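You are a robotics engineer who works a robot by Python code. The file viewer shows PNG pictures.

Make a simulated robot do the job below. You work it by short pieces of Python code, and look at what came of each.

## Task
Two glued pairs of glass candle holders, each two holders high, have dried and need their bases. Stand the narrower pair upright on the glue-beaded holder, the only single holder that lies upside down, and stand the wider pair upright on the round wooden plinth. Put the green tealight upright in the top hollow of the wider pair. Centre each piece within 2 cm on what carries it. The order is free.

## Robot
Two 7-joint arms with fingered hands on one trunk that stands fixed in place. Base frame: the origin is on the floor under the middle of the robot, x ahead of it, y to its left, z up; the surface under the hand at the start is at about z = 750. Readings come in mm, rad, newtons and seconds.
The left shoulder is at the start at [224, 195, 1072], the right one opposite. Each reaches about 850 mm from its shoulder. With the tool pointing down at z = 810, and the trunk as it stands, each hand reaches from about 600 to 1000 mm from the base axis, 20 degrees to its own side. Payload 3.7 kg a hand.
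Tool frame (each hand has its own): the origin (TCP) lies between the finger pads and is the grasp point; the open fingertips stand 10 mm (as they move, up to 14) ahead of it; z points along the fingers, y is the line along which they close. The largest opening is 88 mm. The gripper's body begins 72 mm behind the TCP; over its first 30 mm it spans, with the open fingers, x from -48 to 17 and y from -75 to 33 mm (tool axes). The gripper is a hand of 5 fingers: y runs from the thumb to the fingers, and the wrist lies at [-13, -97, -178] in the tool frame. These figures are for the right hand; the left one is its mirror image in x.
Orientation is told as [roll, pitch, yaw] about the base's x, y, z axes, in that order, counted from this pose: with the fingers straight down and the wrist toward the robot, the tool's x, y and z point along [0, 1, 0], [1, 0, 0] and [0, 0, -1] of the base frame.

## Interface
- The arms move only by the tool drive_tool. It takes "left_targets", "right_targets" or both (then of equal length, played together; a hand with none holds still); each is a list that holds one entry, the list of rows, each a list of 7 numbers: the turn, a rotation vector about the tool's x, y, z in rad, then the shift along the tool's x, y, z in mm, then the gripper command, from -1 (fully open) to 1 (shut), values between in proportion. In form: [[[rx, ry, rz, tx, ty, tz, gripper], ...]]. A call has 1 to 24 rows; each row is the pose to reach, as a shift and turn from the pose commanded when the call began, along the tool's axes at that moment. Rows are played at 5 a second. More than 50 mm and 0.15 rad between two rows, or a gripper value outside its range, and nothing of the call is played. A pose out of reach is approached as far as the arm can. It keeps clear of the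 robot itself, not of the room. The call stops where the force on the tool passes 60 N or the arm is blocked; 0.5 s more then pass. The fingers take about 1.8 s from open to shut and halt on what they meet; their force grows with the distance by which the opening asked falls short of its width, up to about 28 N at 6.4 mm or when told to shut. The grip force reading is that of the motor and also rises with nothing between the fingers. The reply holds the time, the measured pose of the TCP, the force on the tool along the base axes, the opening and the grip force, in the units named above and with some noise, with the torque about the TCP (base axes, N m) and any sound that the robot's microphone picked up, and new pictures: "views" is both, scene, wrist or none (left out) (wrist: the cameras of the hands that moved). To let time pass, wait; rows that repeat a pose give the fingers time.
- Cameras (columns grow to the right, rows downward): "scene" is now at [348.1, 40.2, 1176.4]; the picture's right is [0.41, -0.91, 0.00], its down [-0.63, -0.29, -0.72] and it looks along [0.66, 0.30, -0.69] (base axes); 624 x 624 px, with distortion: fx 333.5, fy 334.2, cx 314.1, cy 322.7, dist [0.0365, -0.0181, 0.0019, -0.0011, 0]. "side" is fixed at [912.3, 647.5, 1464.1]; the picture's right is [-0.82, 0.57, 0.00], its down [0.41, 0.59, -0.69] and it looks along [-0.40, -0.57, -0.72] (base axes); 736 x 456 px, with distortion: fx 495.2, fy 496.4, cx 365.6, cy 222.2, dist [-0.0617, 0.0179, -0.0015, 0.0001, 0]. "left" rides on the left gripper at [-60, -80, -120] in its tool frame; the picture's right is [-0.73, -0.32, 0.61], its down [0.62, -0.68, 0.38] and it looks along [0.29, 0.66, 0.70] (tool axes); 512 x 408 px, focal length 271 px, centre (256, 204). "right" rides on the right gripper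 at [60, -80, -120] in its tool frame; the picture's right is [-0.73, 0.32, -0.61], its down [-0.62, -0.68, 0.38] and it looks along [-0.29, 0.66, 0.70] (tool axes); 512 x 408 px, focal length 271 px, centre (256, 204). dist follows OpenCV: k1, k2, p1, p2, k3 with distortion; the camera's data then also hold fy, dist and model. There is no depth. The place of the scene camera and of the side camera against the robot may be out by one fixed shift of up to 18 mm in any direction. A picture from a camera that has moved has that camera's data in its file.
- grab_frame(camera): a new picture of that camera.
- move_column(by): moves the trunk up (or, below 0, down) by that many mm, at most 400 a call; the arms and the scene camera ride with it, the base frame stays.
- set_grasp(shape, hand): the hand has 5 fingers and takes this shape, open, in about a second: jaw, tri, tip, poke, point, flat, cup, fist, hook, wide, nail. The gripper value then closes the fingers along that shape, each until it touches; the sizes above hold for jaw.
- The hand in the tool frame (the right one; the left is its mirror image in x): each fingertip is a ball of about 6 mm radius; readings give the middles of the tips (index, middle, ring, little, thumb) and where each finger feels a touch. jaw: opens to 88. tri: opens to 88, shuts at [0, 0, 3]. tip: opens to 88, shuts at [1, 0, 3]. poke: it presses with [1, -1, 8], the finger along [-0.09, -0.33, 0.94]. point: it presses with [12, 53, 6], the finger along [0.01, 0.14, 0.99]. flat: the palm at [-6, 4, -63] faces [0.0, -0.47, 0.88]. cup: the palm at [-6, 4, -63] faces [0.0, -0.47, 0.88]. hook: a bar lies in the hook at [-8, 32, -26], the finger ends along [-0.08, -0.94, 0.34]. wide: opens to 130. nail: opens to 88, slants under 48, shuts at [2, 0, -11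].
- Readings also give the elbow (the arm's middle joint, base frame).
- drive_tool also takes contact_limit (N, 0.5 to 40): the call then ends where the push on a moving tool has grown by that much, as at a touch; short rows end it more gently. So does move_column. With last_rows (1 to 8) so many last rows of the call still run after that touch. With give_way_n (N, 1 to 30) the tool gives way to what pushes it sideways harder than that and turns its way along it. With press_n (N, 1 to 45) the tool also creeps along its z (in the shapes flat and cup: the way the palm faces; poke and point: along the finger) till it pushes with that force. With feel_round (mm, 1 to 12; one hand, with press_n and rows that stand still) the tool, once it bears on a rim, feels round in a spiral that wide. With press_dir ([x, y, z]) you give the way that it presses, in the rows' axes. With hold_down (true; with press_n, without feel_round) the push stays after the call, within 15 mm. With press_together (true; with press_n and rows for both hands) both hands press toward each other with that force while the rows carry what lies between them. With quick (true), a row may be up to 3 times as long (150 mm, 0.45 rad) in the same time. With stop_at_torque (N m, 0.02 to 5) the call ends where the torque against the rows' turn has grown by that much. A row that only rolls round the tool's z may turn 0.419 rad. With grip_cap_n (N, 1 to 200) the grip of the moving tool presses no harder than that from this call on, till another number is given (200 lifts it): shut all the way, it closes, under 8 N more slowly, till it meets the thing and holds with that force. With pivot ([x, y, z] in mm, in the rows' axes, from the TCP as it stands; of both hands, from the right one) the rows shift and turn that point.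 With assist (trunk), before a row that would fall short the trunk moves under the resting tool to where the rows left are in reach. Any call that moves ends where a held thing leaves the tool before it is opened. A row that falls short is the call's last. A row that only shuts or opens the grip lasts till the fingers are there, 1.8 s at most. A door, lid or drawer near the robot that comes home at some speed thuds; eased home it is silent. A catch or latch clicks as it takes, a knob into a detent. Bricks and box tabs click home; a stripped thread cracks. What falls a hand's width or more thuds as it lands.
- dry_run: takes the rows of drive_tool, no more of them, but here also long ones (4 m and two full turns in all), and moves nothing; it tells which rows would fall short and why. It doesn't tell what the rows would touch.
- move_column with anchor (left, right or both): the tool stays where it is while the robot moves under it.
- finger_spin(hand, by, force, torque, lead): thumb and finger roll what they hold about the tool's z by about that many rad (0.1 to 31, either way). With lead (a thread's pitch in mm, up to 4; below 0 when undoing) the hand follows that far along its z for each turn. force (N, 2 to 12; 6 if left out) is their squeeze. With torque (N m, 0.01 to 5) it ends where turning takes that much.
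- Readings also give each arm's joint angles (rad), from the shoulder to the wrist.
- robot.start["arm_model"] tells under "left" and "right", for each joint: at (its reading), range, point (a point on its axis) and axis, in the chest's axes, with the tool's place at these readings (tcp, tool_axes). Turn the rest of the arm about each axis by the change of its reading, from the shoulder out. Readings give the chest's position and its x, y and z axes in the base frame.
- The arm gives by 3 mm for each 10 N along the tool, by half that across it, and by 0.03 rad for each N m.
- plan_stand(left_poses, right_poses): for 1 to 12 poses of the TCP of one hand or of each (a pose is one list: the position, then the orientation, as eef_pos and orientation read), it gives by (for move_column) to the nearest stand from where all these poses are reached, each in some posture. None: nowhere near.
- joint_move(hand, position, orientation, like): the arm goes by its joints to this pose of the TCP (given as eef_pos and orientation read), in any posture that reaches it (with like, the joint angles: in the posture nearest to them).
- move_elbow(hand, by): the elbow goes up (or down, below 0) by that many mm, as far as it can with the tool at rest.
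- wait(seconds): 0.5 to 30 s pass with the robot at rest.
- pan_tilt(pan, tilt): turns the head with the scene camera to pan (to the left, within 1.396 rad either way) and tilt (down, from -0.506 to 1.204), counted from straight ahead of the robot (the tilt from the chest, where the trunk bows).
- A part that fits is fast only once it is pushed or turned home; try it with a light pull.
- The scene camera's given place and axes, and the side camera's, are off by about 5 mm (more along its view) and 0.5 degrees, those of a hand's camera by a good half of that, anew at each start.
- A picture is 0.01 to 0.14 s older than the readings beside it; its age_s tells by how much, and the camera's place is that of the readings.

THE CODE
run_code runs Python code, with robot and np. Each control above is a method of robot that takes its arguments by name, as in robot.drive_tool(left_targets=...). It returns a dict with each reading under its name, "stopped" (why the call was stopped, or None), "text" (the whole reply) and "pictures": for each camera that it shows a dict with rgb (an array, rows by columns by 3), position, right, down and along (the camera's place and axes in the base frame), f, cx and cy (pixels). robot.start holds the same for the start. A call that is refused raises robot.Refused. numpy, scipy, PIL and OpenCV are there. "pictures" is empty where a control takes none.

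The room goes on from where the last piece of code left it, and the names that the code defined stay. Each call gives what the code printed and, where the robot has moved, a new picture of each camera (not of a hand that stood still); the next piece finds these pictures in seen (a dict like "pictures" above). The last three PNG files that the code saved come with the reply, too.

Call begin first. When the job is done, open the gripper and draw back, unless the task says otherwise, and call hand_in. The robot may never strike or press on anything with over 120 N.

Request:
begin()

```text
The code runs in /workdir/runs/start0.
time: 0.0
left_eef_pos: [434.8, 394.1, 989.4]
left_orientation: [0.0, 0.0, 0.0]
left_wrist_force: [0.1, 0.6, 0.0]
left_torque: [0.01, 0.03, 0.0]
left_width: 88.0
left_grip_force: 0.0
left_shape: jaw
left_fingertips: [[-5.5, 49.5, 2.0], [9.2, 50.3, 3.1], [23.0, 49.7, -0.2], [35.5, 48.1, -16.1], [0.0, -50.3, 0.6]]
left_joint angles: [0.164, 0.997, 1.318, 2.505, 1.534, -1.843, 0.386]
left_elbow: [157.5, 488.4, 927.4]
right_eef_pos: [585.2, -124.5, 971.0]
right_orientation: [0.0, 0.0, 0.0]
right_wrist_force: [-0.6, 0.2, -0.9]
right_torque: [0.01, -0.01, -0.01]
right_width: 87.6
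right_grip_force: 0.2
right_shape: jaw
right_fingertips: [[4.8, 48.5, 1.4], [-8.7, 49.9, 3.3], [-23.6, 49.6, 0.7], [-35.9, 48.0, -16.0], [-0.4, -50.3, 1.3]]
right_joint angles: [1.819, 0.742, -0.833, 2.431, 1.016, -2.011, 1.281]
right_elbow: [472.7, -401.8, 990.5]
trunk travel left (down, up): [-100.0, 316.0]
chest position: [208.9, -0.3, 1083.9]
chest axes: [[0.8044, -0.0002, -0.594], [0.0002, 1.0, 0.0], [0.594, -0.0001, 0.8044]]
head pan, tilt: [0.426, 0.768]
at 0 s; pictures: scene, right, left, side
```

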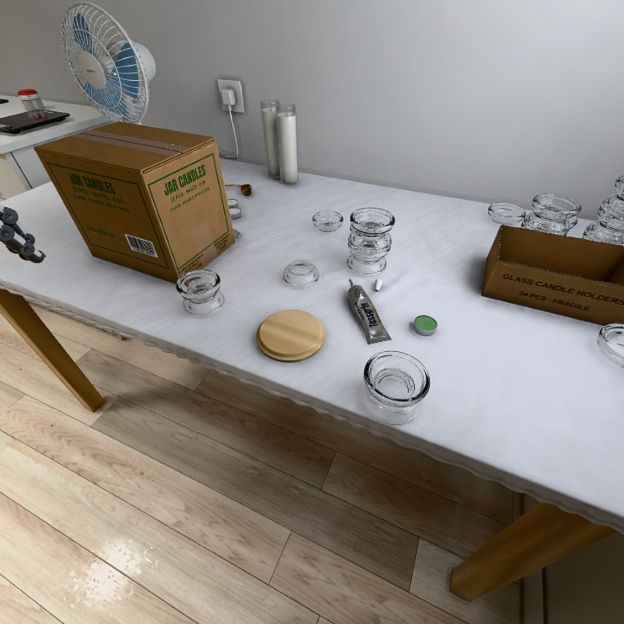

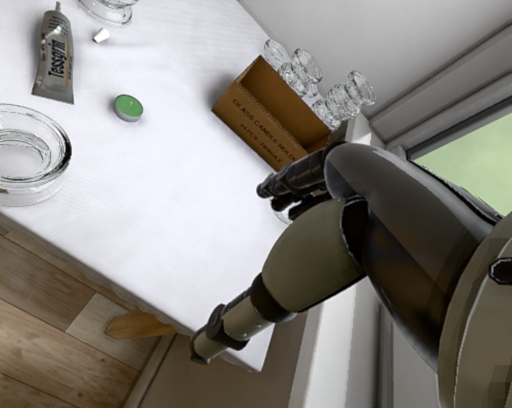

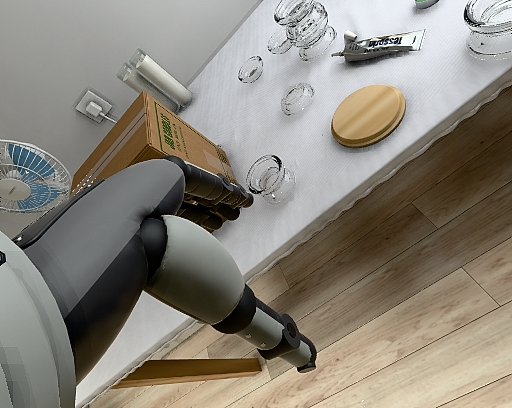

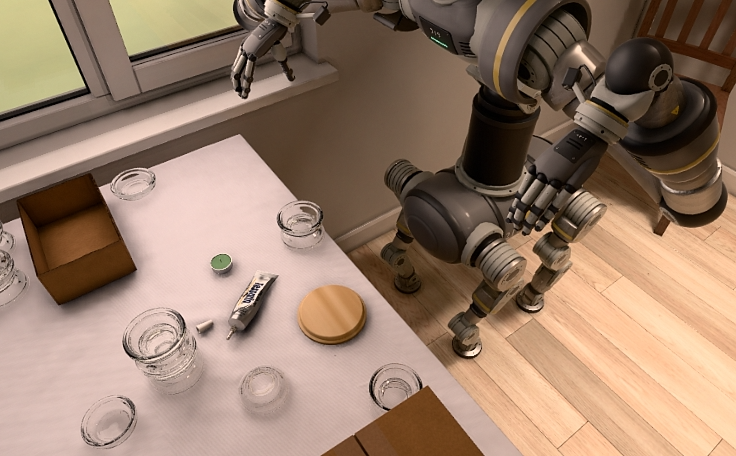

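```python
import cv2, json
from PIL import Image
S=robot.start
print(S.keys())
for k,p in S['pictures'].items():
    print(k,{a:(b if a!='rgb' else b.shape) for a,b in p.items()})
print(S['arm_model'])
def crop(p,box,s,name):
    im=Image.fromarray(p['rgb'].astype(np.uint8)).crop(box)
    im=im.resize((int(im.width*s),int(im.height*s)),Image.LANCZOS); im.save(name)
crop(S['pictures']['scene'],(160,180,460,440),4,'a.png')
crop(S['pictures']['side'],(60,180,460,456),3,'b.png')
```

```text
dict_keys(['stopped', 'text', 'time', 'left_eef_pos', 'left_orientation', 'left_wrist_force', 'left_torque', 'left_width', 'left_grip_force', 'left_shape', 'left_fingertips', 'left_joint angles', 'left_elbow', 'right_eef_pos', 'right_orientation', 'right_wrist_force', 'right_torque', 'right_width', 'right_grip_force', 'right_shape', 'right_fingertips', 'right_joint angles', 'right_elbow', 'trunk travel left (down, up)', 'chest position', 'chest axes', 'head pan, tilt', 'pictures', 'arm_model'])
scene {'position': array([ 348.1,   40.2, 1176.4]), 'right': array([ 0.4124, -0.911 ,  0.    ]), 'down': array([-0.6328, -0.2865, -0.7194]), 'along': array([ 0.6554,  0.2967, -0.6946]), 'f': 333.5, 'cx': 314.1, 'cy': 322.7, 'fy': 334.2, 'dist': array([ 0.0365, -0.0181,  0.0019, -0.0011,  0.    ]), 'model': 'radial', 'age_s': 0.086, 'rgb': (624, 624, 3)}
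right {'position': array([ 505.9,  -65.5, 1091.3]), 'right': array([ 0.3234, -0.7269,  0.6058]), 'down': array([-0.6817, -0.623 , -0.3835]), 'along': array([ 0.6562, -0.2889, -0.697 ]), 'f': 270.9, 'cx': 256.0, 'cy': 204.0, 'age_s': 0.081, 'rgb': (408, 512, 3)}
left {'position': array([ 355.4,  333.8, 1107.6]), 'right': array([-0.3236, -0.7255, -0.6073]), 'down': array([-0.6801,  0.6247, -0.3837]), 'along': array([ 0.6577,  0.2889, -0.6956]), 'f': 270.9, 'cx': 256.0, 'cy': 204.0, 'age_s': 0.084, 'rgb': (408, 512, 3)}
side {'position': array([ 912.3,  647.5, 1464.1]), 'right': array([-0.8181,  0.575 ,  0.    ]), 'down': array([ 0.4135,  0.5883, -0.6949]), 'along': array([-0.3996, -0.5685, -0.7191]), 'f': 495.2, 'cx': 365.6, 'cy': 222.2, 'fy': 496.4, 'dist': array([-0.0617,  0.0179, -0.0015,  0.0001,  0.    ]), 'model': 'radial', 'age_s': 0.089, 'rgb': (456, 736, 3)}
{'left': {'at': [0.16406, 0.99693, 1.31842, 2.50507, 1.5338, -1.84324, 0.38624], 'range': [[-1.15192, 2.96706], [-0.40143, 2.56563], [-2.56563, 2.56563], [0.03491, 2.51327], [-2.86234, 2.86234], [-2.00713, 2.00713], [-3.00197, 3.00197]], 'point': [[20.0, 125.0, 0.0], [20.0, 195.0, 0.0], [28.9, 278.8, -53.5], [52.9, 490.2, -153.0], [56.9, 482.2, -50.6], [56.1, 406.4, 144.1], [108.8, 406.4, 128.4]], 'axis': [[0.0, -1.0, 0.0], [0.9866, 0.0, 0.1633], [-0.0887, -0.8398, 0.5356], [0.9896, -0.1356, -0.0488], [0.0038, 0.3628, -0.9318], [-0.1074, -0.9263, -0.3611], [-0.9586, 0.0001, 0.2849]], 'slides': [False, False, False, False, False, False, False], 'tcp': [239.7, 393.8, 58.6], 'tool_axes': [[0.0001, 1.0, 0.0001], [0.8044, -0.0002, 0.5941], [0.5941, 0.0, -0.8044]]}, 'right': {'at': [1.81951, 0.74124, -0.83217, 2.43037, 1.01543, -2.0101, 1.28177], 'range': [[-1.15192, 2.96706], [-0.40143, 2.56563], [-2.56563, 2.56563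], [0.03491, 2.51327], [-2.86234, 2.86234], [-2.00713, 2.00713], [-3.00197, 3.00197]], 'point': [[20.0, -125.0, 0.0], [20.0, -195.0, 0.0], [91.4, -262.4, 18.1], [267.5, -403.3, 83.7], [255.9, -318.9, 141.1], [186.1, -137.7, 218.1], [238.8, -137.7, 202.4]], 'axis': [[0.0, -1.0, 0.0], [0.2461, 0.0, -0.9692], [0.7149, -0.6752, 0.1816], [-0.6226, -0.4966, 0.6048], [-0.334, 0.8676, 0.3685], [0.2731, -0.2852, 0.9187], [0.9585, -0.0001, -0.285]], 'slides': [False, False, False, False, False, False, False], 'tcp': [369.7, -125.1, 132.6], 'tool_axes': [[0.0002, 1.0, 0.0001], [0.8044, -0.0002, 0.594], [0.594, 0.0, -0.8044]]}}
at 0 s; pictures: a.png, b.png
```

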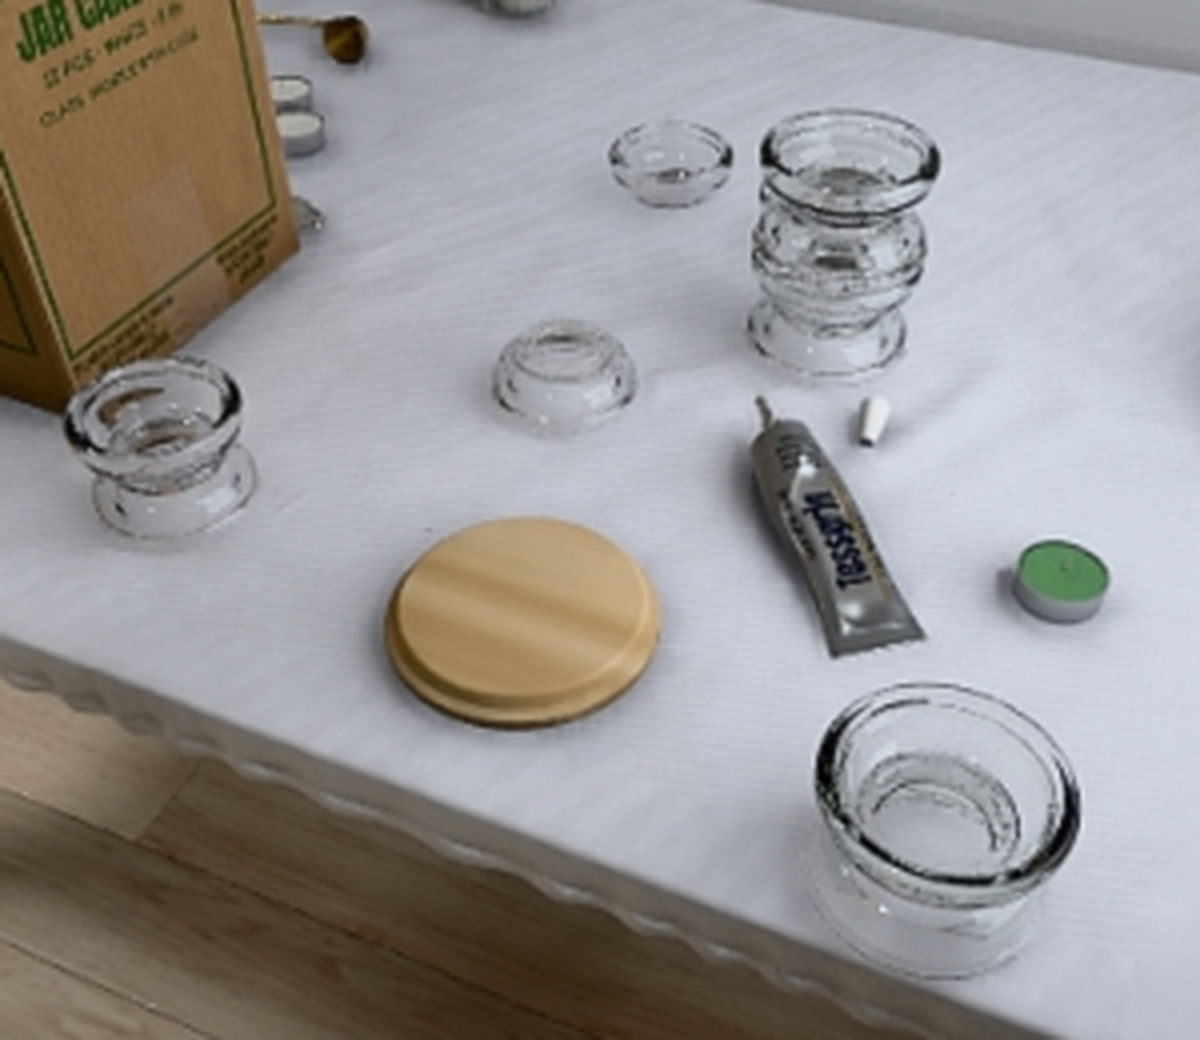

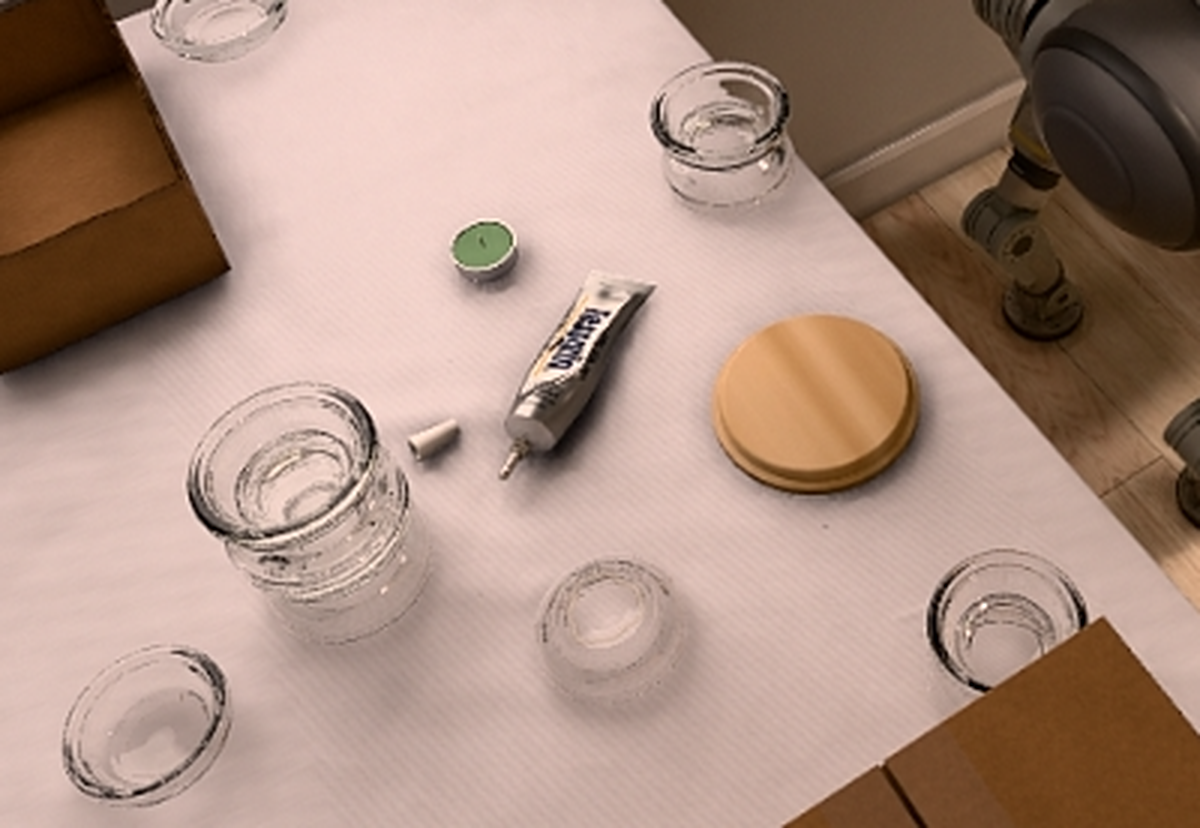

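```python
from scipy.spatial.transform import Rotation as Rot
from scipy.optimize import least_squares
def KD(p):
    K=np.array([[p['f'],0,p['cx']],[0,p.get('fy',p['f']),p['cy']],[0,0,1.]])
    return K,np.array(p.get('dist',np.zeros(5)),float)
def Rc(p): return np.array([p['right'],p['down'],p['along']],float)
def ray(p,u,v):
    K,D=KD(p)
    x,y=cv2.undistortPoints(np.array([[[u,v]]],float),K,D)[0,0]
    d=Rc(p).T@np.array([x,y,1.]); return np.array(p['position'],float),d/np.linalg.norm(d)
def onz(p,u,v,z):
    o,d=ray(p,u,v); return o+d*(z-o[2])/d[2]
def proj(p,P):
    K,D=KD(p); P=np.atleast_2d(np.array(P,float))
    C=(P-p['position'])@Rc(p).T
    return cv2.projectPoints(C,np.zeros(3),np.zeros(3),K,D)[0][:,0]
def tri(obs):
    A=np.zeros((3,3));b=np.zeros(3)
    for p,u,v in obs:
        o,d=ray(p,u,v);M=np.eye(3)-np.outer(d,d);A+=M;b+=M@o
    X=np.linalg.solve(A,b)
    return X.round(1),[ (proj(p,X)[0]-[u,v]).round(1) for p,u,v in obs]
P0=S['pictures']; sc,sd,rr,ll=P0['scene'],P0['side'],P0['right'],P0['left']
def a(u,v): return (160+(u+.5)/4-.5,180+(v+.5)/4-.5)
def b(u,v): return (60+(u+.5)/3-.5,180+(v+.5)/3-.5)
print('tea',tri([(sc,*a(1062,571)),(sd,*b(483,246)),(rr,128,106)]))
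print('plinth',tri([(sc,*a(522,605)),(sd,*b(818,394)),(ll,368,114)]))
print('B top',tri([(sc,*a(947,790)),(sd,*b(720,113))]))
print('A top',tri([(sc,*a(153,418)),(sd,*b(1006,622)),(ll,264,174)]))
print('inv top',tri([(sc,*a(563,345)),(sd,*b(605,603))]))
print('4 top',tri([(sc,*a(850,162)),(sd,*b(283,465))]))
crop(ll,(220,0,512,230),4,'a.png')
crop(rr,(0,0,200,220),4,'b.png')
```

```text
tea (array([797.4,  37.8, 776.3]), [array([-1.4,  2.8]), array([2.5, 0.4]), array([ 6. , -3.2])])
plinth (array([686.5, 238.3, 765.9]), [array([-0.1,  6.3]), array([3. , 1.8]), array([-4.6, -7.3])])
B top (array([642.4,  51.7, 811.8]), [array([ 0.2, -0.1]), array([0.2, 0.1])])
A top (array([693.9, 421.3, 806.6]), [array([1.3, 3.8]), array([5.3, 2.1]), array([-2.2, -5.6])])
inv top (array([846. , 294. , 795.8]), [array([ 0.7, -0.4]), array([1.1, 0.4])])
4 top (array([946. , 186.5, 869.1]), [array([ 0.3, -0.2]), array([0.5, 0.3])])
at 0 s; pictures: a.png, b.png
```

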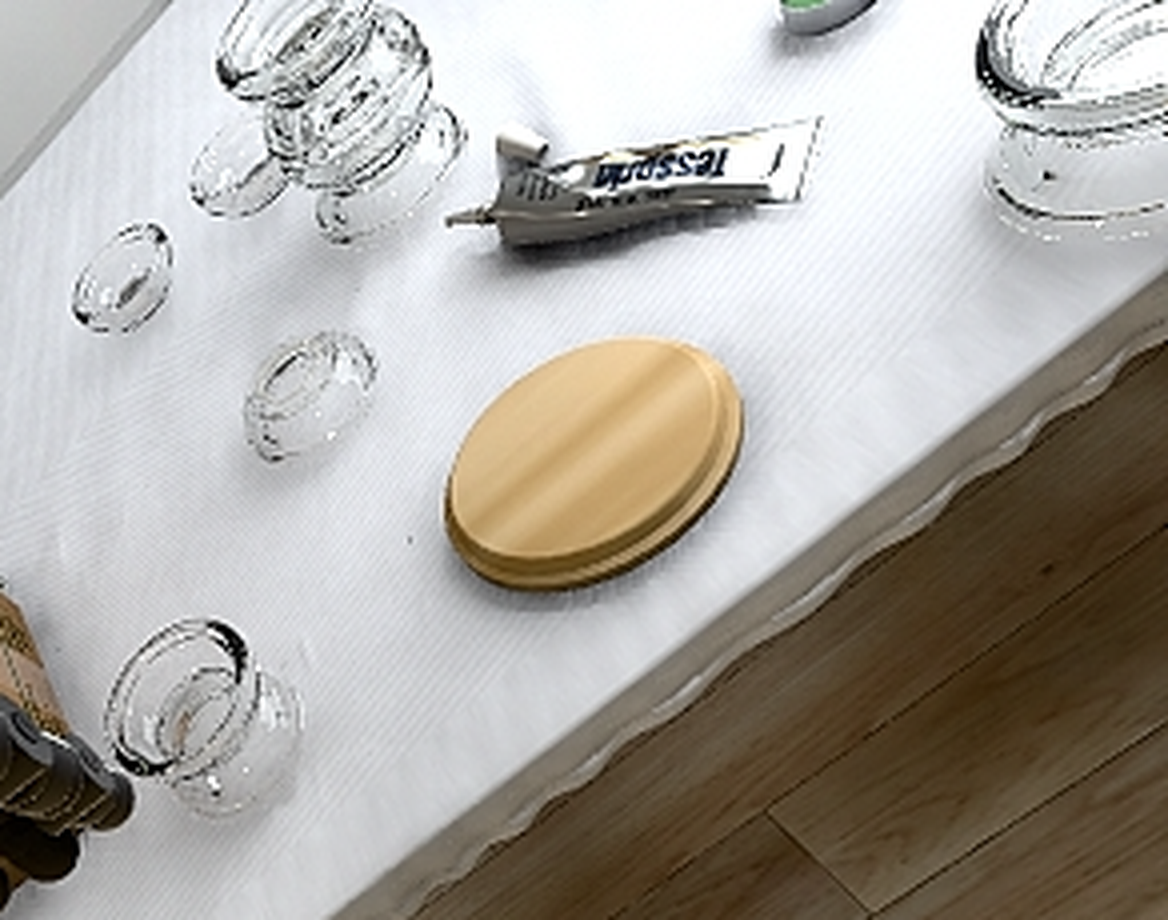

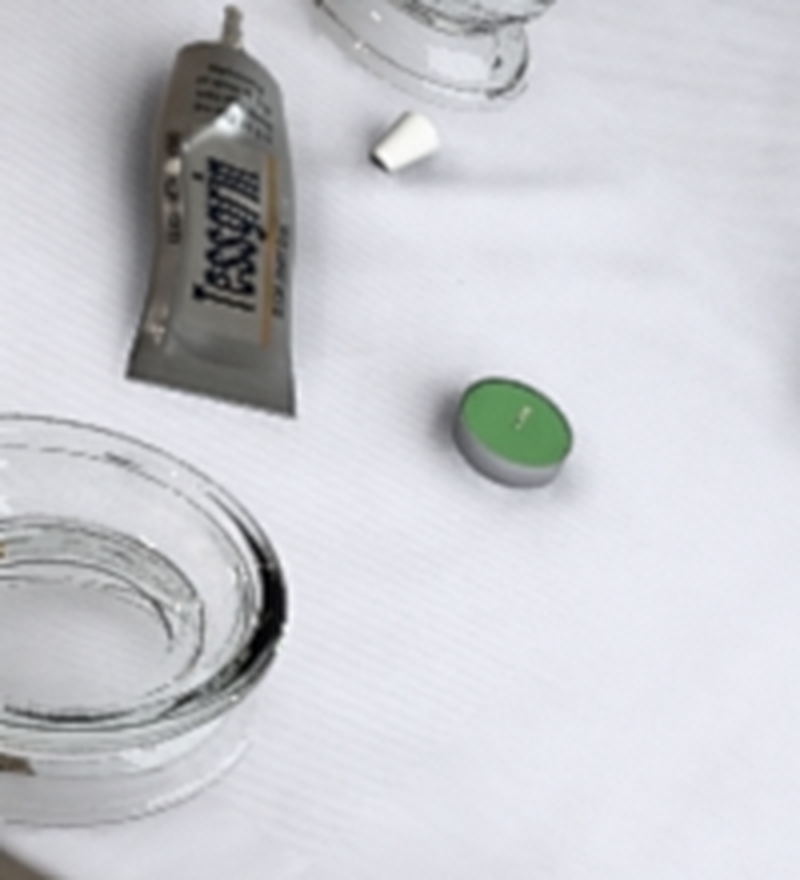

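```python
def l_(u,v): return (220+(u+.5)/4-.5,(v+.5)/4-.5)
def r_(u,v): return ((u+.5)/4-.5,(v+.5)/4-.5)
pts={
'tea':{'scene':a(1062,571),'side':b(483,246),'right':r_(515,422)},
'plinth':{'scene':a(522,605),'side':b(818,394),'left':l_(586,448)},
'tubeL':{'scene':a(833,657),'side':b(656,285),'left':l_(803,200),'right':r_(126,377)},
'tubeR':{'scene':a(926,637),'side':b(591,270),'left':l_(823,117),'right':r_(296,416)},
'tip':{'scene':a(760,398),'side':b(503,477),'left':l_(447,221),'right':r_(233,7)},
'speck':{'scene':a(429,529),'side':b(826,526),'left':l_(410,540)},
'cap':{'scene':a(873,421),'side':b(433,440),'left':l_(521,145),'right':r_(405,141)},
}
def adj(p,dp,dr):
    q=dict(p); R=Rot.from_rotvec(dr).as_matrix()
    q['position']=p['position']+dp
    for k in('right','down','along'): q[k]=R@p[k]
    return q
names=list(pts); cams=['scene','side','left','right']
def unpack(x):
    sh=x[:3]; C={}
    for i,c in enumerate(cams):
        C[c]=adj(P0[c],x[3+6*i:6+6*i]+(sh if i<2 else 0),x[6+6*i:9+6*i])
    return C,x[27:].reshape(-1,3)
def res(x):
    C,X=unpack(x); r=list(x[:3]/10)
    for i in range(4):
        k=1 if i<2 else .55
        r+=list(x[3+6*i:6+6*i]/(3*k))+list(x[6+6*i:9+6*i]/(0.006*k))
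    for n,Xn in zip(names,X):
        for c,uv in pts[n].items(): r+=list((proj(C[c],Xn)[0]-uv)/0.5)
    return np.array(r)
x0=np.r_[np.zeros(27),np.concatenate([tri([(P0[c],*uv) for c,uv in pts[n].items()])[0] for n in names])]
f=least_squares(res,x0,x_scale='jac'); C0,X=unpack(f.x)
print(f.x[:3].round(1),f.x[3:27].reshape(4,6).round(3),f.cost)
for n,Xn in zip(names,X): print(n,Xn.round(1))
sc,sd,ll,rr=[C0[c] for c in cams]
print('B top',tri([(sc,*a(947,790)),(sd,*b(720,113))]))
print('A top',tri([(sc,*a(153,418)),(sd,*b(1006,622)),(ll,*l_(180,698))]))
print('inv top',tri([(sc,*a(563,345)),(sd,*b(605,603))]))
print('4 top',tri([(sc,*a(850,162)),(sd,*b(283,465))]))
print('box top corner',tri([(sc,141,172),(sd,*b(1104,618))]))
for uv in [(177,283),(235,241),(92,255),(0,279),(300,392),(624,521)]: print(uv,onz(sc,*uv,750).round())
```

```text
[ -3.8   3.1 -15.6] [[ 8.930e-01 -1.900e-02 -2.923e+00  2.000e-03  0.000e+00  1.000e-03]
 [-1.232e+00  2.940e-01  1.517e+00  1.000e-03  6.000e-03  3.000e-03]
 [ 6.490e-01  2.170e-01  1.799e+00 -2.000e-03 -5.000e-03 -2.000e-03]
 [-5.470e-01 -3.000e-01 -1.373e+00 -2.000e-03  3.000e-03  1.000e-03]] 16.87956110785203
tea [793.5  41.5 765.4]
plinth [683.2 240.1 762.5]
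tubeL [718.3 116.6 752.4]
tubeR [745.8  84.8 752.2]
tip [849.7 197.6 770.6]
speck [720.4 308.2 751.4]
cap [871.1 145.8 757.9]
B top (array([635. ,  55.5, 798.7]), [array([ 0.2, -0.1]), array([0.1, 0.1])])
A top (array([690.4, 422.4, 799.9]), [array([ 1. , -0.8]), array([1.6, 0.5]), array([ 0.7, -0. ])])
inv top (array([838.2, 296.7, 780.4]), [array([ 0.3, -0.2]), array([0.5, 0.2])])
4 top (array([938.7, 189.7, 852.8]), [array([ 0.3, -0.2]), array([0.4, 0.3])])
box top corner (array([717.5, 499. , 967.3]), [array([ 1. , -0.1]), array([1.3, 0.1])])
(177, 283) [721. 515. 750.]
(235, 241) [905. 502. 750.]
(92, 255) [725. 752. 750.]
(0, 279) [587. 843. 750.]
(300, 392) [590. 178. 750.]
(624, 521) [ 589. -213.  750.]
at 0 s; pictures: none, as the robot has not moved
```

```python
def circ(c,r,n=90):
    t=np.linspace(0,2*np.pi,n); return np.c_[c[0]+r*np.cos(t),c[1]+r*np.sin(t),np.full(n,c[2])]
def ov(p,circles,center=None,half=60,s=5,box=None):
    if box is None:
        u,v=proj(p,center)[0]; box=(int(u-half),int(v-half),int(u-half)+2*half,int(v-half)+2*half)
    im=Image.fromarray(p['rgb'].astype(np.uint8)).crop(box)
    im=np.array(im.resize((im.width*s,im.height*s),Image.LANCZOS))
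    cols=[(255,0,0),(0,160,0),(0,0,255),(255,0,255),(255,140,0)]
    for i,(c,r) in enumerate(circles):
        uv=(proj(p,circ(c,r,48))-box[:2]+.5)*s-.5
        for q in uv: cv2.circle(im,(int(round(q[0])),int(round(q[1]))),1,cols[i%5],-1)
    return im
def save(ims,name,cols=3):
    h=max(i.shape[0] for i in ims);w=max(i.shape[1] for i in ims)
    rows=(len(ims)+cols-1)//cols
    o=np.zeros((h*rows,w*min(cols,len(ims)),3),np.uint8)
    for k,i in enumerate(ims): o[(k//cols)*h:(k//cols)*h+i.shape[0],(k%cols)*w:(k%cols)*w+i.shape[1]]=i
    Image.fromarray(o).save(name)
B=[((635,55.5,797),42),((635,55.5,751),42)]
A=[((690.4,422.4,799),36),((690.4,422.4,751),36)]
I=[((838,296.7,778),20),((838,296.7,752),36)]
save([ov(p,B,(635,55,780),50) for p in (sc,sd,rr)]+[ov(p,A,(690,422,780),50) for p in (sc,sd,ll)]+[ov(p,I,(838,296,770),50) for p in (sc,sd,ll)],'a.png')
```

```text
at 0 s; pictures: a.png
```

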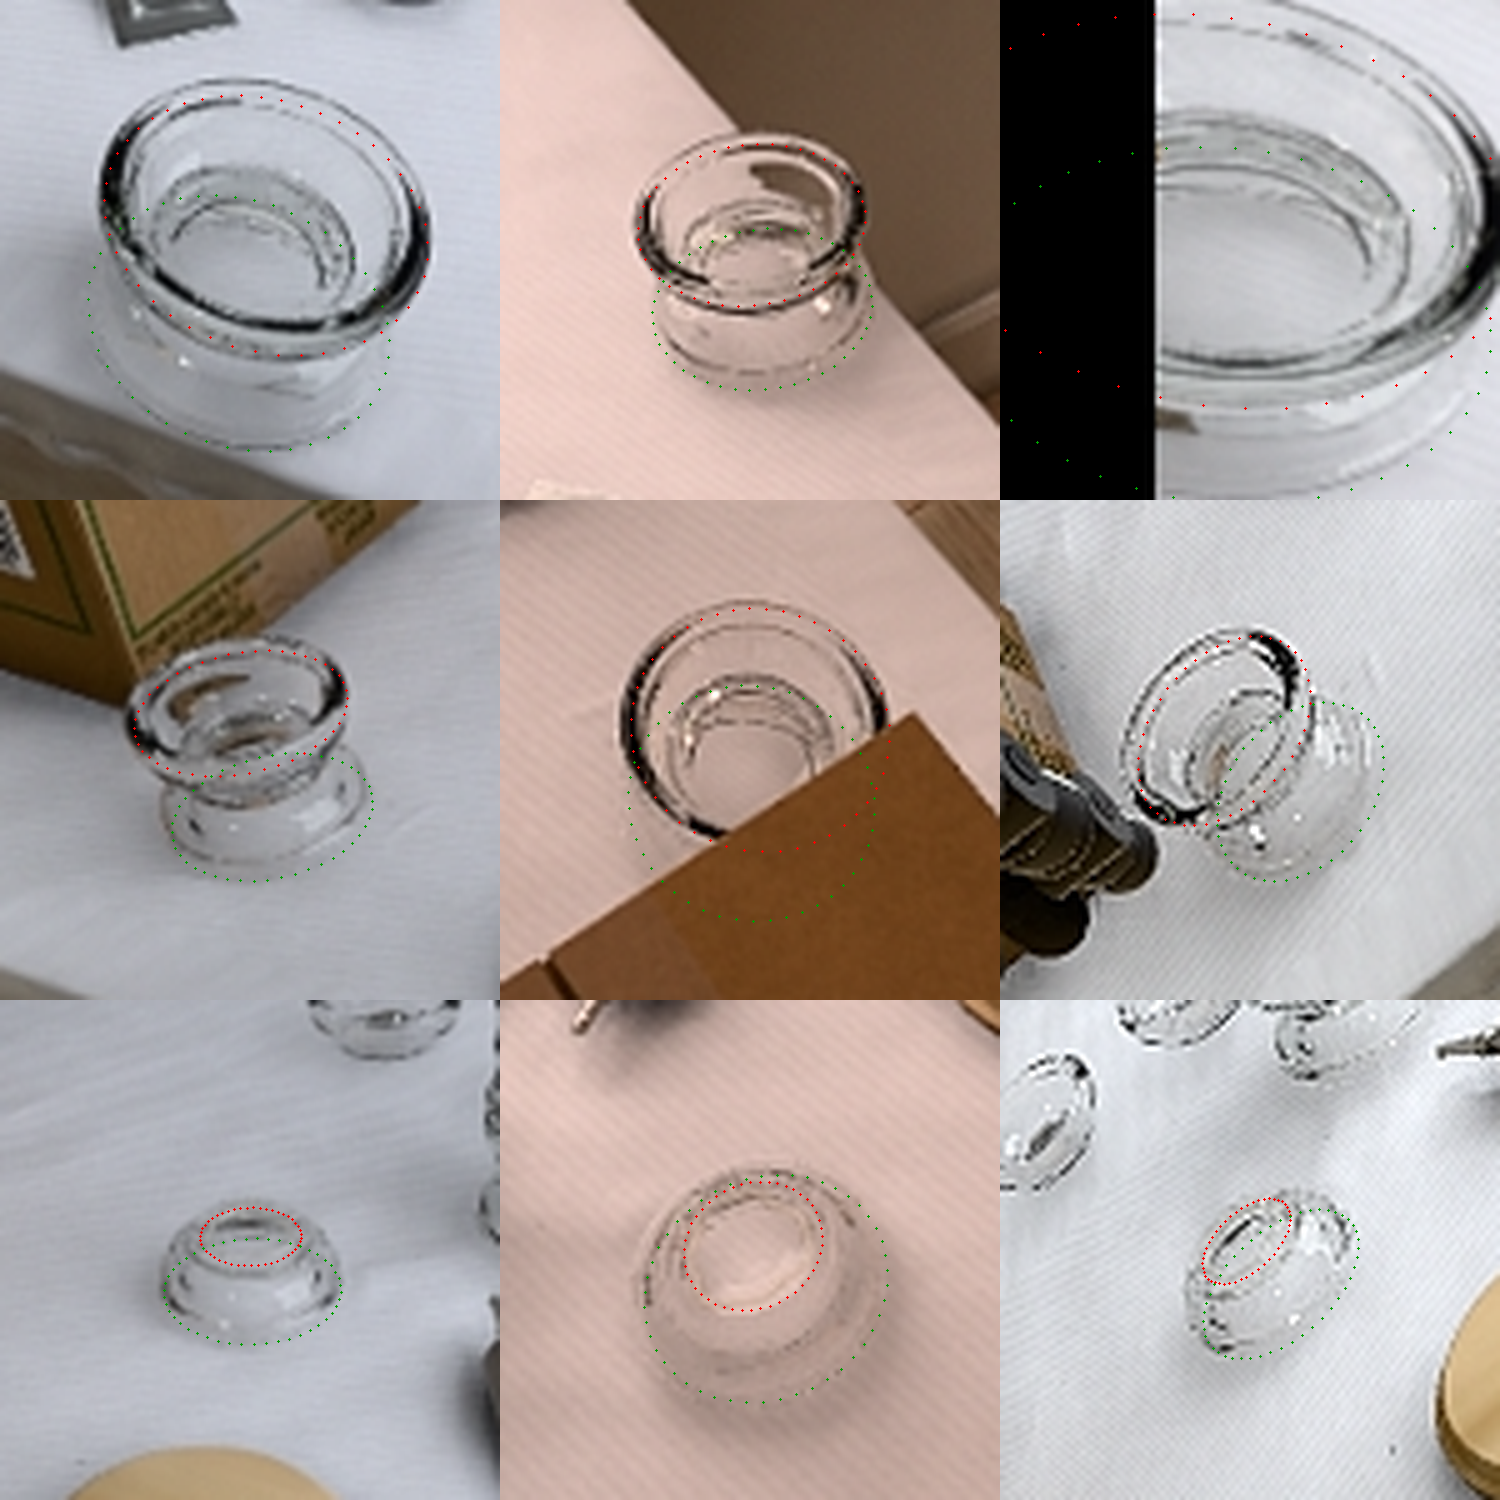

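```python
r=robot.pan_tilt(pan=-0.1,tilt=0.6); H1=r['pictures']['scene']
r=robot.pan_tilt(pan=0.75,tilt=0.6); H2=r['pictures']['scene']
r=robot.pan_tilt(pan=0.42,tilt=0.68); H3=r['pictures']['scene']
print(r['text'])
crop(H1,(100,100,624,450),2.5,'a.png'); crop(H2,(100,100,624,450),2.5,'b.png')
```

```text
time: 4.1
left_eef_pos: [434.7, 394.2, 989.4]
left_orientation: [0.0, 0.0, 0.0]
left_wrist_force: [-0.1, -0.2, 0.0]
left_torque: [0.02, 0.0, 0.0]
left_width: 88.0
left_grip_force: 0.0
left_shape: jaw
left_fingertips: [[-5.5, 49.5, 2.0], [9.2, 50.3, 3.1], [23.0, 49.7, -0.2], [35.5, 48.1, -16.1], [0.0, -50.3, 0.6]]
left_joint angles: [0.164, 0.997, 1.318, 2.505, 1.534, -1.843, 0.386]
left_elbow: [157.5, 488.4, 927.4]
right_eef_pos: [585.3, -124.4, 971.0]
right_orientation: [0.0, 0.0, 0.0]
right_wrist_force: [-0.5, 0.2, 0.2]
right_torque: [0.0, 0.02, 0.01]
right_width: 87.6
right_grip_force: 0.0
right_shape: jaw
right_fingertips: [[4.8, 48.5, 1.4], [-8.7, 49.9, 3.3], [-23.6, 49.6, 0.7], [-35.9, 48.0, -16.0], [-0.4, -50.3, 1.3]]
right_joint angles: [1.819, 0.742, -0.833, 2.431, 1.016, -2.011, 1.281]
right_elbow: [472.7, -401.8, 990.5]
trunk travel left (down, up): [-100.0, 316.0]
chest position: [208.9, -0.3, 1083.9]
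chest axes: [[0.8044, 0.0, -0.5941], [0.0, 1.0, 0.0], [0.5941, 0.0, 0.8044]]
head pan, tilt: [0.422, 0.679]
at 4 s; pictures: scene, side, a.png, b.png
```

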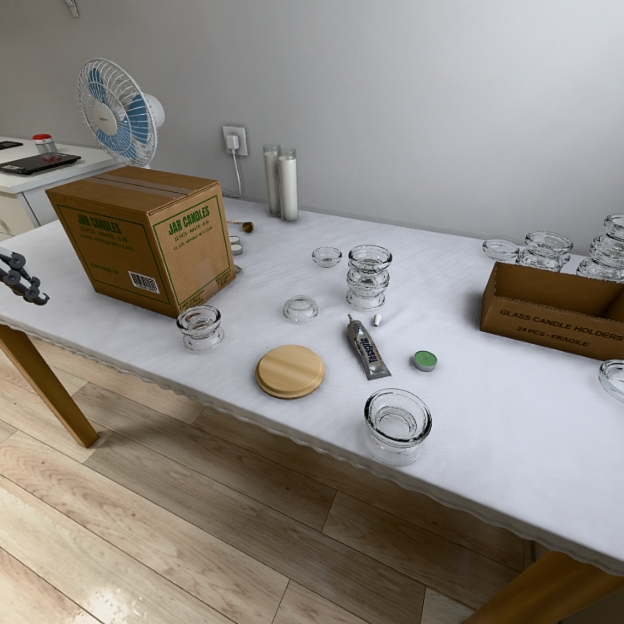

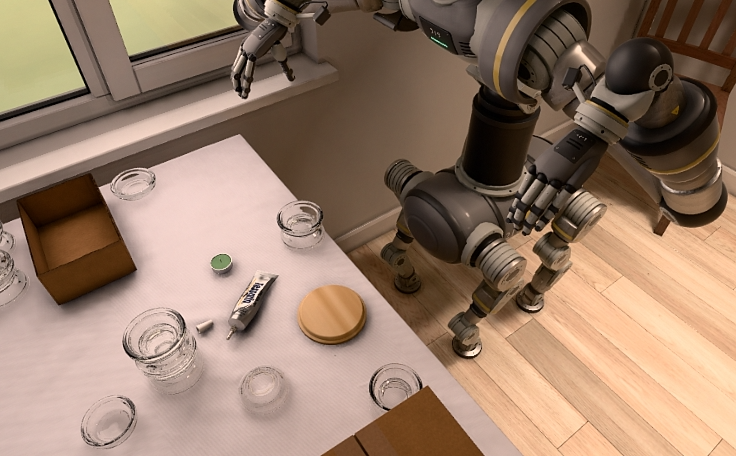

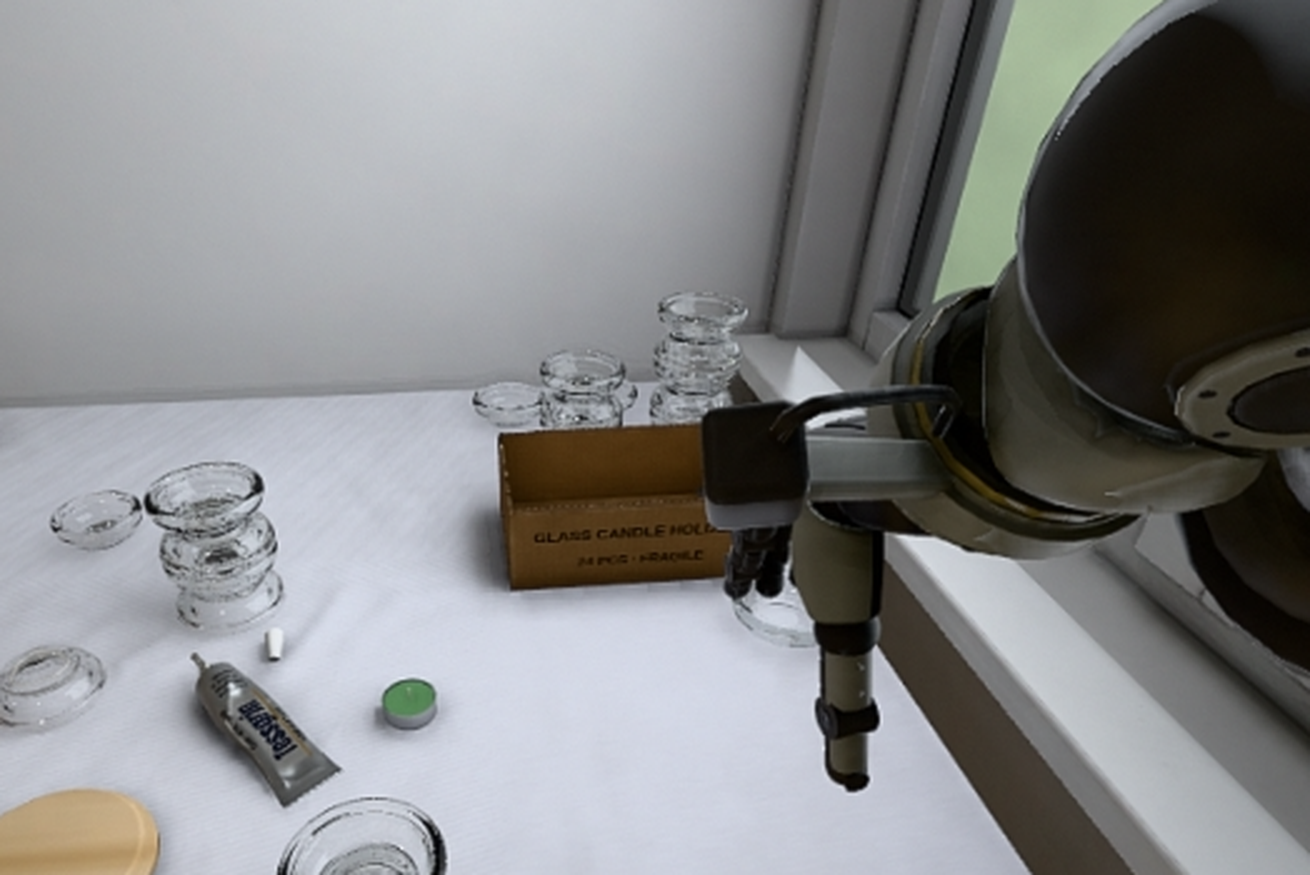

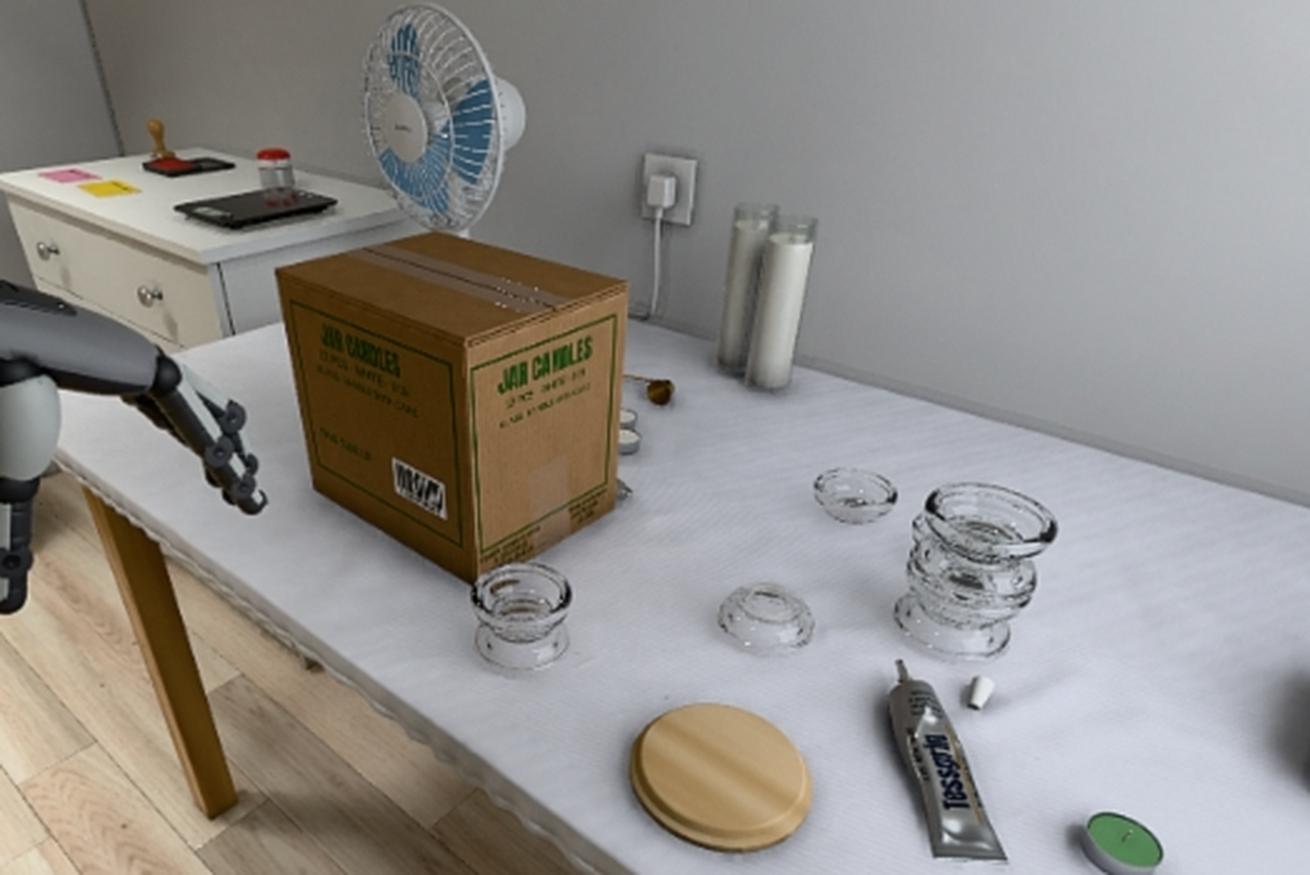

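```python
R0=np.array([[0,1,0],[1,0,0],[0,0,-1.]]).T
def Rof(o): return Rot.from_euler('xyz',o).as_matrix()@R0
last=r
cmd={h:[np.array(r[h+'_eef_pos'],float),Rof([0,0,0])] for h in('left','right')}
grip={'left':-1.,'right':-1.}
def sync(h,r=None):
    r=r or last; cmd[h]=[np.array(r[h+'_eef_pos'],float),Rof(r[h+'_orientation'])]
def mkrows(h,pos,ori,g,step,rstep,hold=0):
    p0,Ra=cmd[h]; Rb=Ra if ori is None else Rof(ori)
    d=Ra.T@(np.array(pos,float)-p0); rv=Rot.from_matrix(Ra.T@Rb).as_rotvec()
    n=max(1,int(np.ceil(max(np.linalg.norm(d)/step,np.linalg.norm(rv)/rstep))))
    rows=[[float(x) for x in (*(rv*k/n),*(d*k/n),g)] for k in range(1,n+1)]
    return rows+[rows[-1]]*hold,Rb
def show(h,r=None):
    r=r or last
    print(h,'t',r['time'],'pos',r[h+'_eef_pos'],'ori',r[h+'_orientation'],'F',r[h+'_wrist_force'],'T',r[h+'_torque'],'w',r[h+'_width'],'gf',r[h+'_grip_force'],'stop',r['stopped'])
def go(h,pos=None,ori=None,g=None,step=25,rstep=0.08,hold=0,views='none',**kw):
    global last
    if pos is None: pos=cmd[h][0]
    if g is not None: grip[h]=g
    rows,Rb=mkrows(h,pos,ori,grip[h],step,rstep,hold)
    assert len(rows)<=24,len(rows)
    if views!='none': kw['views']=views
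    last=getattr(robot,'drive_tool')(**{h+'_targets':[rows]},**kw)
    cmd[h]=[np.array(pos,float),Rb]
    if last['stopped'] or np.linalg.norm(np.array(last[h+'_eef_pos'])-pos)>4:
        print('!! deviation',last['stopped']); print(last['text'][:600]); sync(h)
    show(h); return last
def dry(h,pos,ori):
    rows,_=mkrows(h,pos,ori,grip[h],45,0.14)
    print(robot.dry_run(**{h+'_targets':[rows]})['text'])
for yaw in(0,-0.3):
    print(robot.plan_stand(left_poses=[[690,422,790,0,0,yaw],[690,422,880,0,0,yaw],[838,297,815,0,0,yaw],[838,297,900,0,0,yaw]])['text'])
for yaw in(0,0.4,0.8):
    print(robot.plan_stand(right_poses=[[635,55,790,0,0,yaw],[635,55,880,0,0,yaw],[683,240,800,0,0,yaw],[683,240,900,0,0,yaw],[793,41,760,0,0,yaw]])['text'])
dry('left',[600,400,920],[0,0,0])
dry('right',[560,-40,900],[0,0,0.3])
```

```text
by: -100.0
by: -100.0
by: -100.0
by: -100.0
by: -100.0
every row is in reach
left fingertips at the last pose, as now bent (base frame): [[650.0, 395.0, 917.0], [651.0, 409.0, 916.0], [651.0, 423.0, 919.0], [649.0, 436.0, 935.0], [551.0, 400.0, 918.0]]
every row is in reach
right fingertips at the last pose, as now bent (base frame): [[604.0, -21.0, 898.0], [610.0, -35.0, 897.0], [614.0, -48.0, 900.0], [616.0, -61.0, 916.0], [511.0, -55.0, 899.0]]
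at 4 s; pictures: scene, side
```

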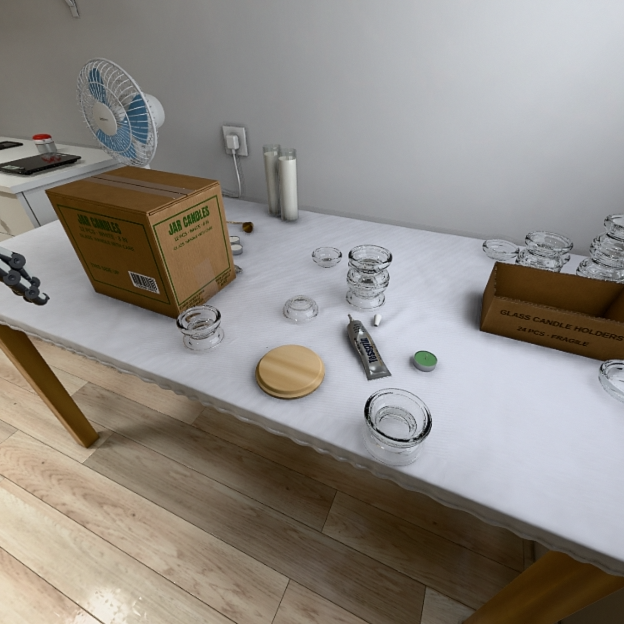

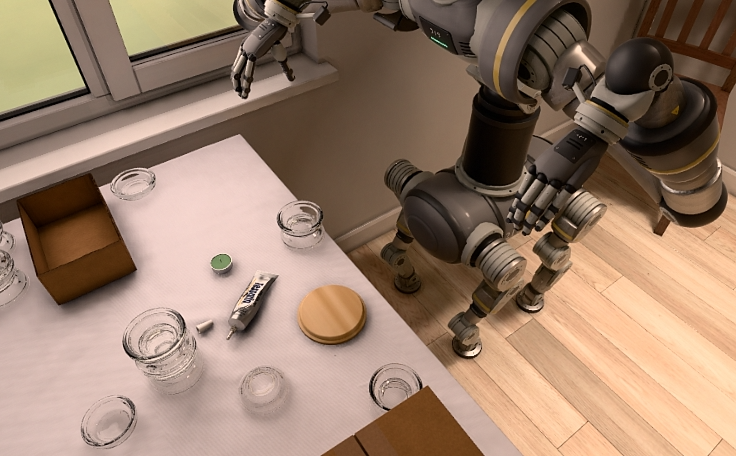

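```python
def drypath(h,wps):
    p0,Ra=cmd[h]; rows=[]
    for pos,ori in wps:
        rows.append([float(x) for x in (*Rot.from_matrix(Ra.T@Rof(ori)).as_rotvec(),*(Ra.T@(np.array(pos,float)-p0)),grip[h])])
    print(robot.dry_run(**{h+'_targets':[rows]})['text'])
for yaw in (0,-0.3):
    o=[0,0,yaw]
    drypath('left',[([600,400,920],o),([690,422,880],o),([690,422,785],o),([690,422,860],o),([838,297,860],o),([838,297,810],o)])
for yaw in (0,0.4,0.8):
    o=[0,0,yaw]
    drypath('right',[([635,55,880],o),([635,55,785],o),([635,55,850],o),([683,240,850],o),([683,240,795],o),([683,240,900],o),([793,41,900],o),([793,41,755],o)])
```

```text
every row is in reach
left fingertips at the last pose, as now bent (base frame): [[888.0, 292.0, 807.0], [889.0, 306.0, 806.0], [889.0, 320.0, 809.0], [887.0, 333.0, 825.0], [789.0, 297.0, 808.0]]
every row is in reach
left fingertips at the last pose, as now bent (base frame): [[884.0, 277.0, 807.0], [890.0, 290.0, 806.0], [894.0, 304.0, 809.0], [896.0, 317.0, 825.0], [791.0, 311.0, 808.0]]
every row is in reach
right fingertips at the last pose, as now bent (base frame): [[841.0, 45.0, 753.0], [842.0, 31.0, 752.0], [842.0, 17.0, 755.0], [840.0, 4.0, 771.0], [742.0, 40.0, 754.0]]
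every row is in reach
right fingertips at the last pose, as now bent (base frame): [[835.0, 64.0, 753.0], [842.0, 51.0, 752.0], [847.0, 39.0, 755.0], [850.0, 26.0, 771.0], [746.0, 21.0, 754.0]]
every row is in reach
right fingertips at the last pose, as now bent (base frame): [[823.0, 79.0, 753.0], [833.0, 70.0, 752.0], [843.0, 60.0, 755.0], [851.0, 50.0, 771.0], [757.0, 4.0, 754.0]]
at 4 s; pictures: scene, side
```

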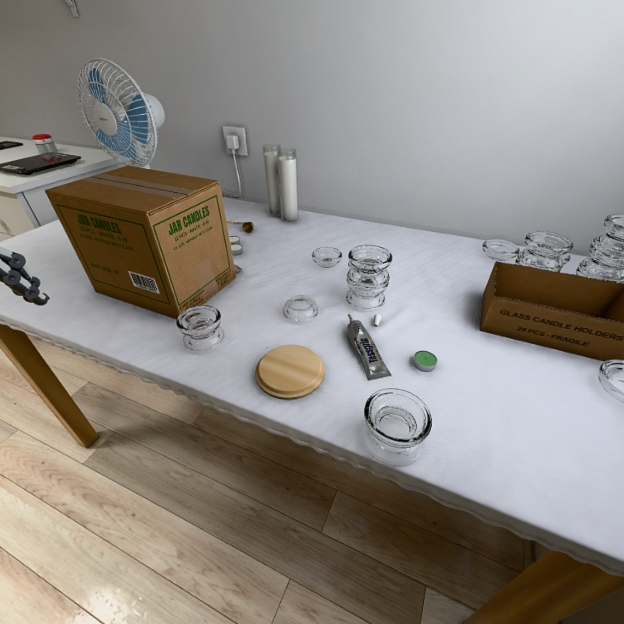

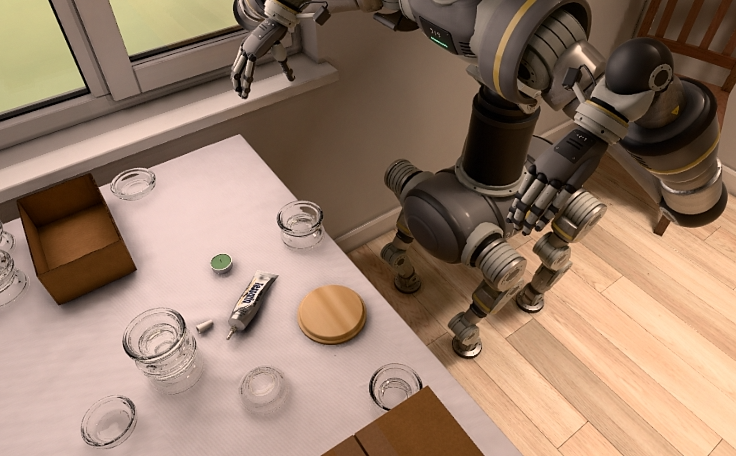

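```python
r=go('left',[600,410,890],[0,0,0],views='both'); L1=r['pictures']['left']; print(r['left_elbow'],r['chest position'])
crop(L1,(0,0,512,408),2.5,'a.png')
```

```text
left t 6.2 pos [601.6, 409.5, 889.7] ori [0.0, 0.002, 0.0] F [-0.1, 0.8, 0.0] T [-0.03, 0.0, -0.03] w 88.0 gf 0.1 stop None
[218.2, 522.3, 1017.5] [208.8, 0.6, 1083.3]
at 6 s; pictures: scene, left, side, a.png
```

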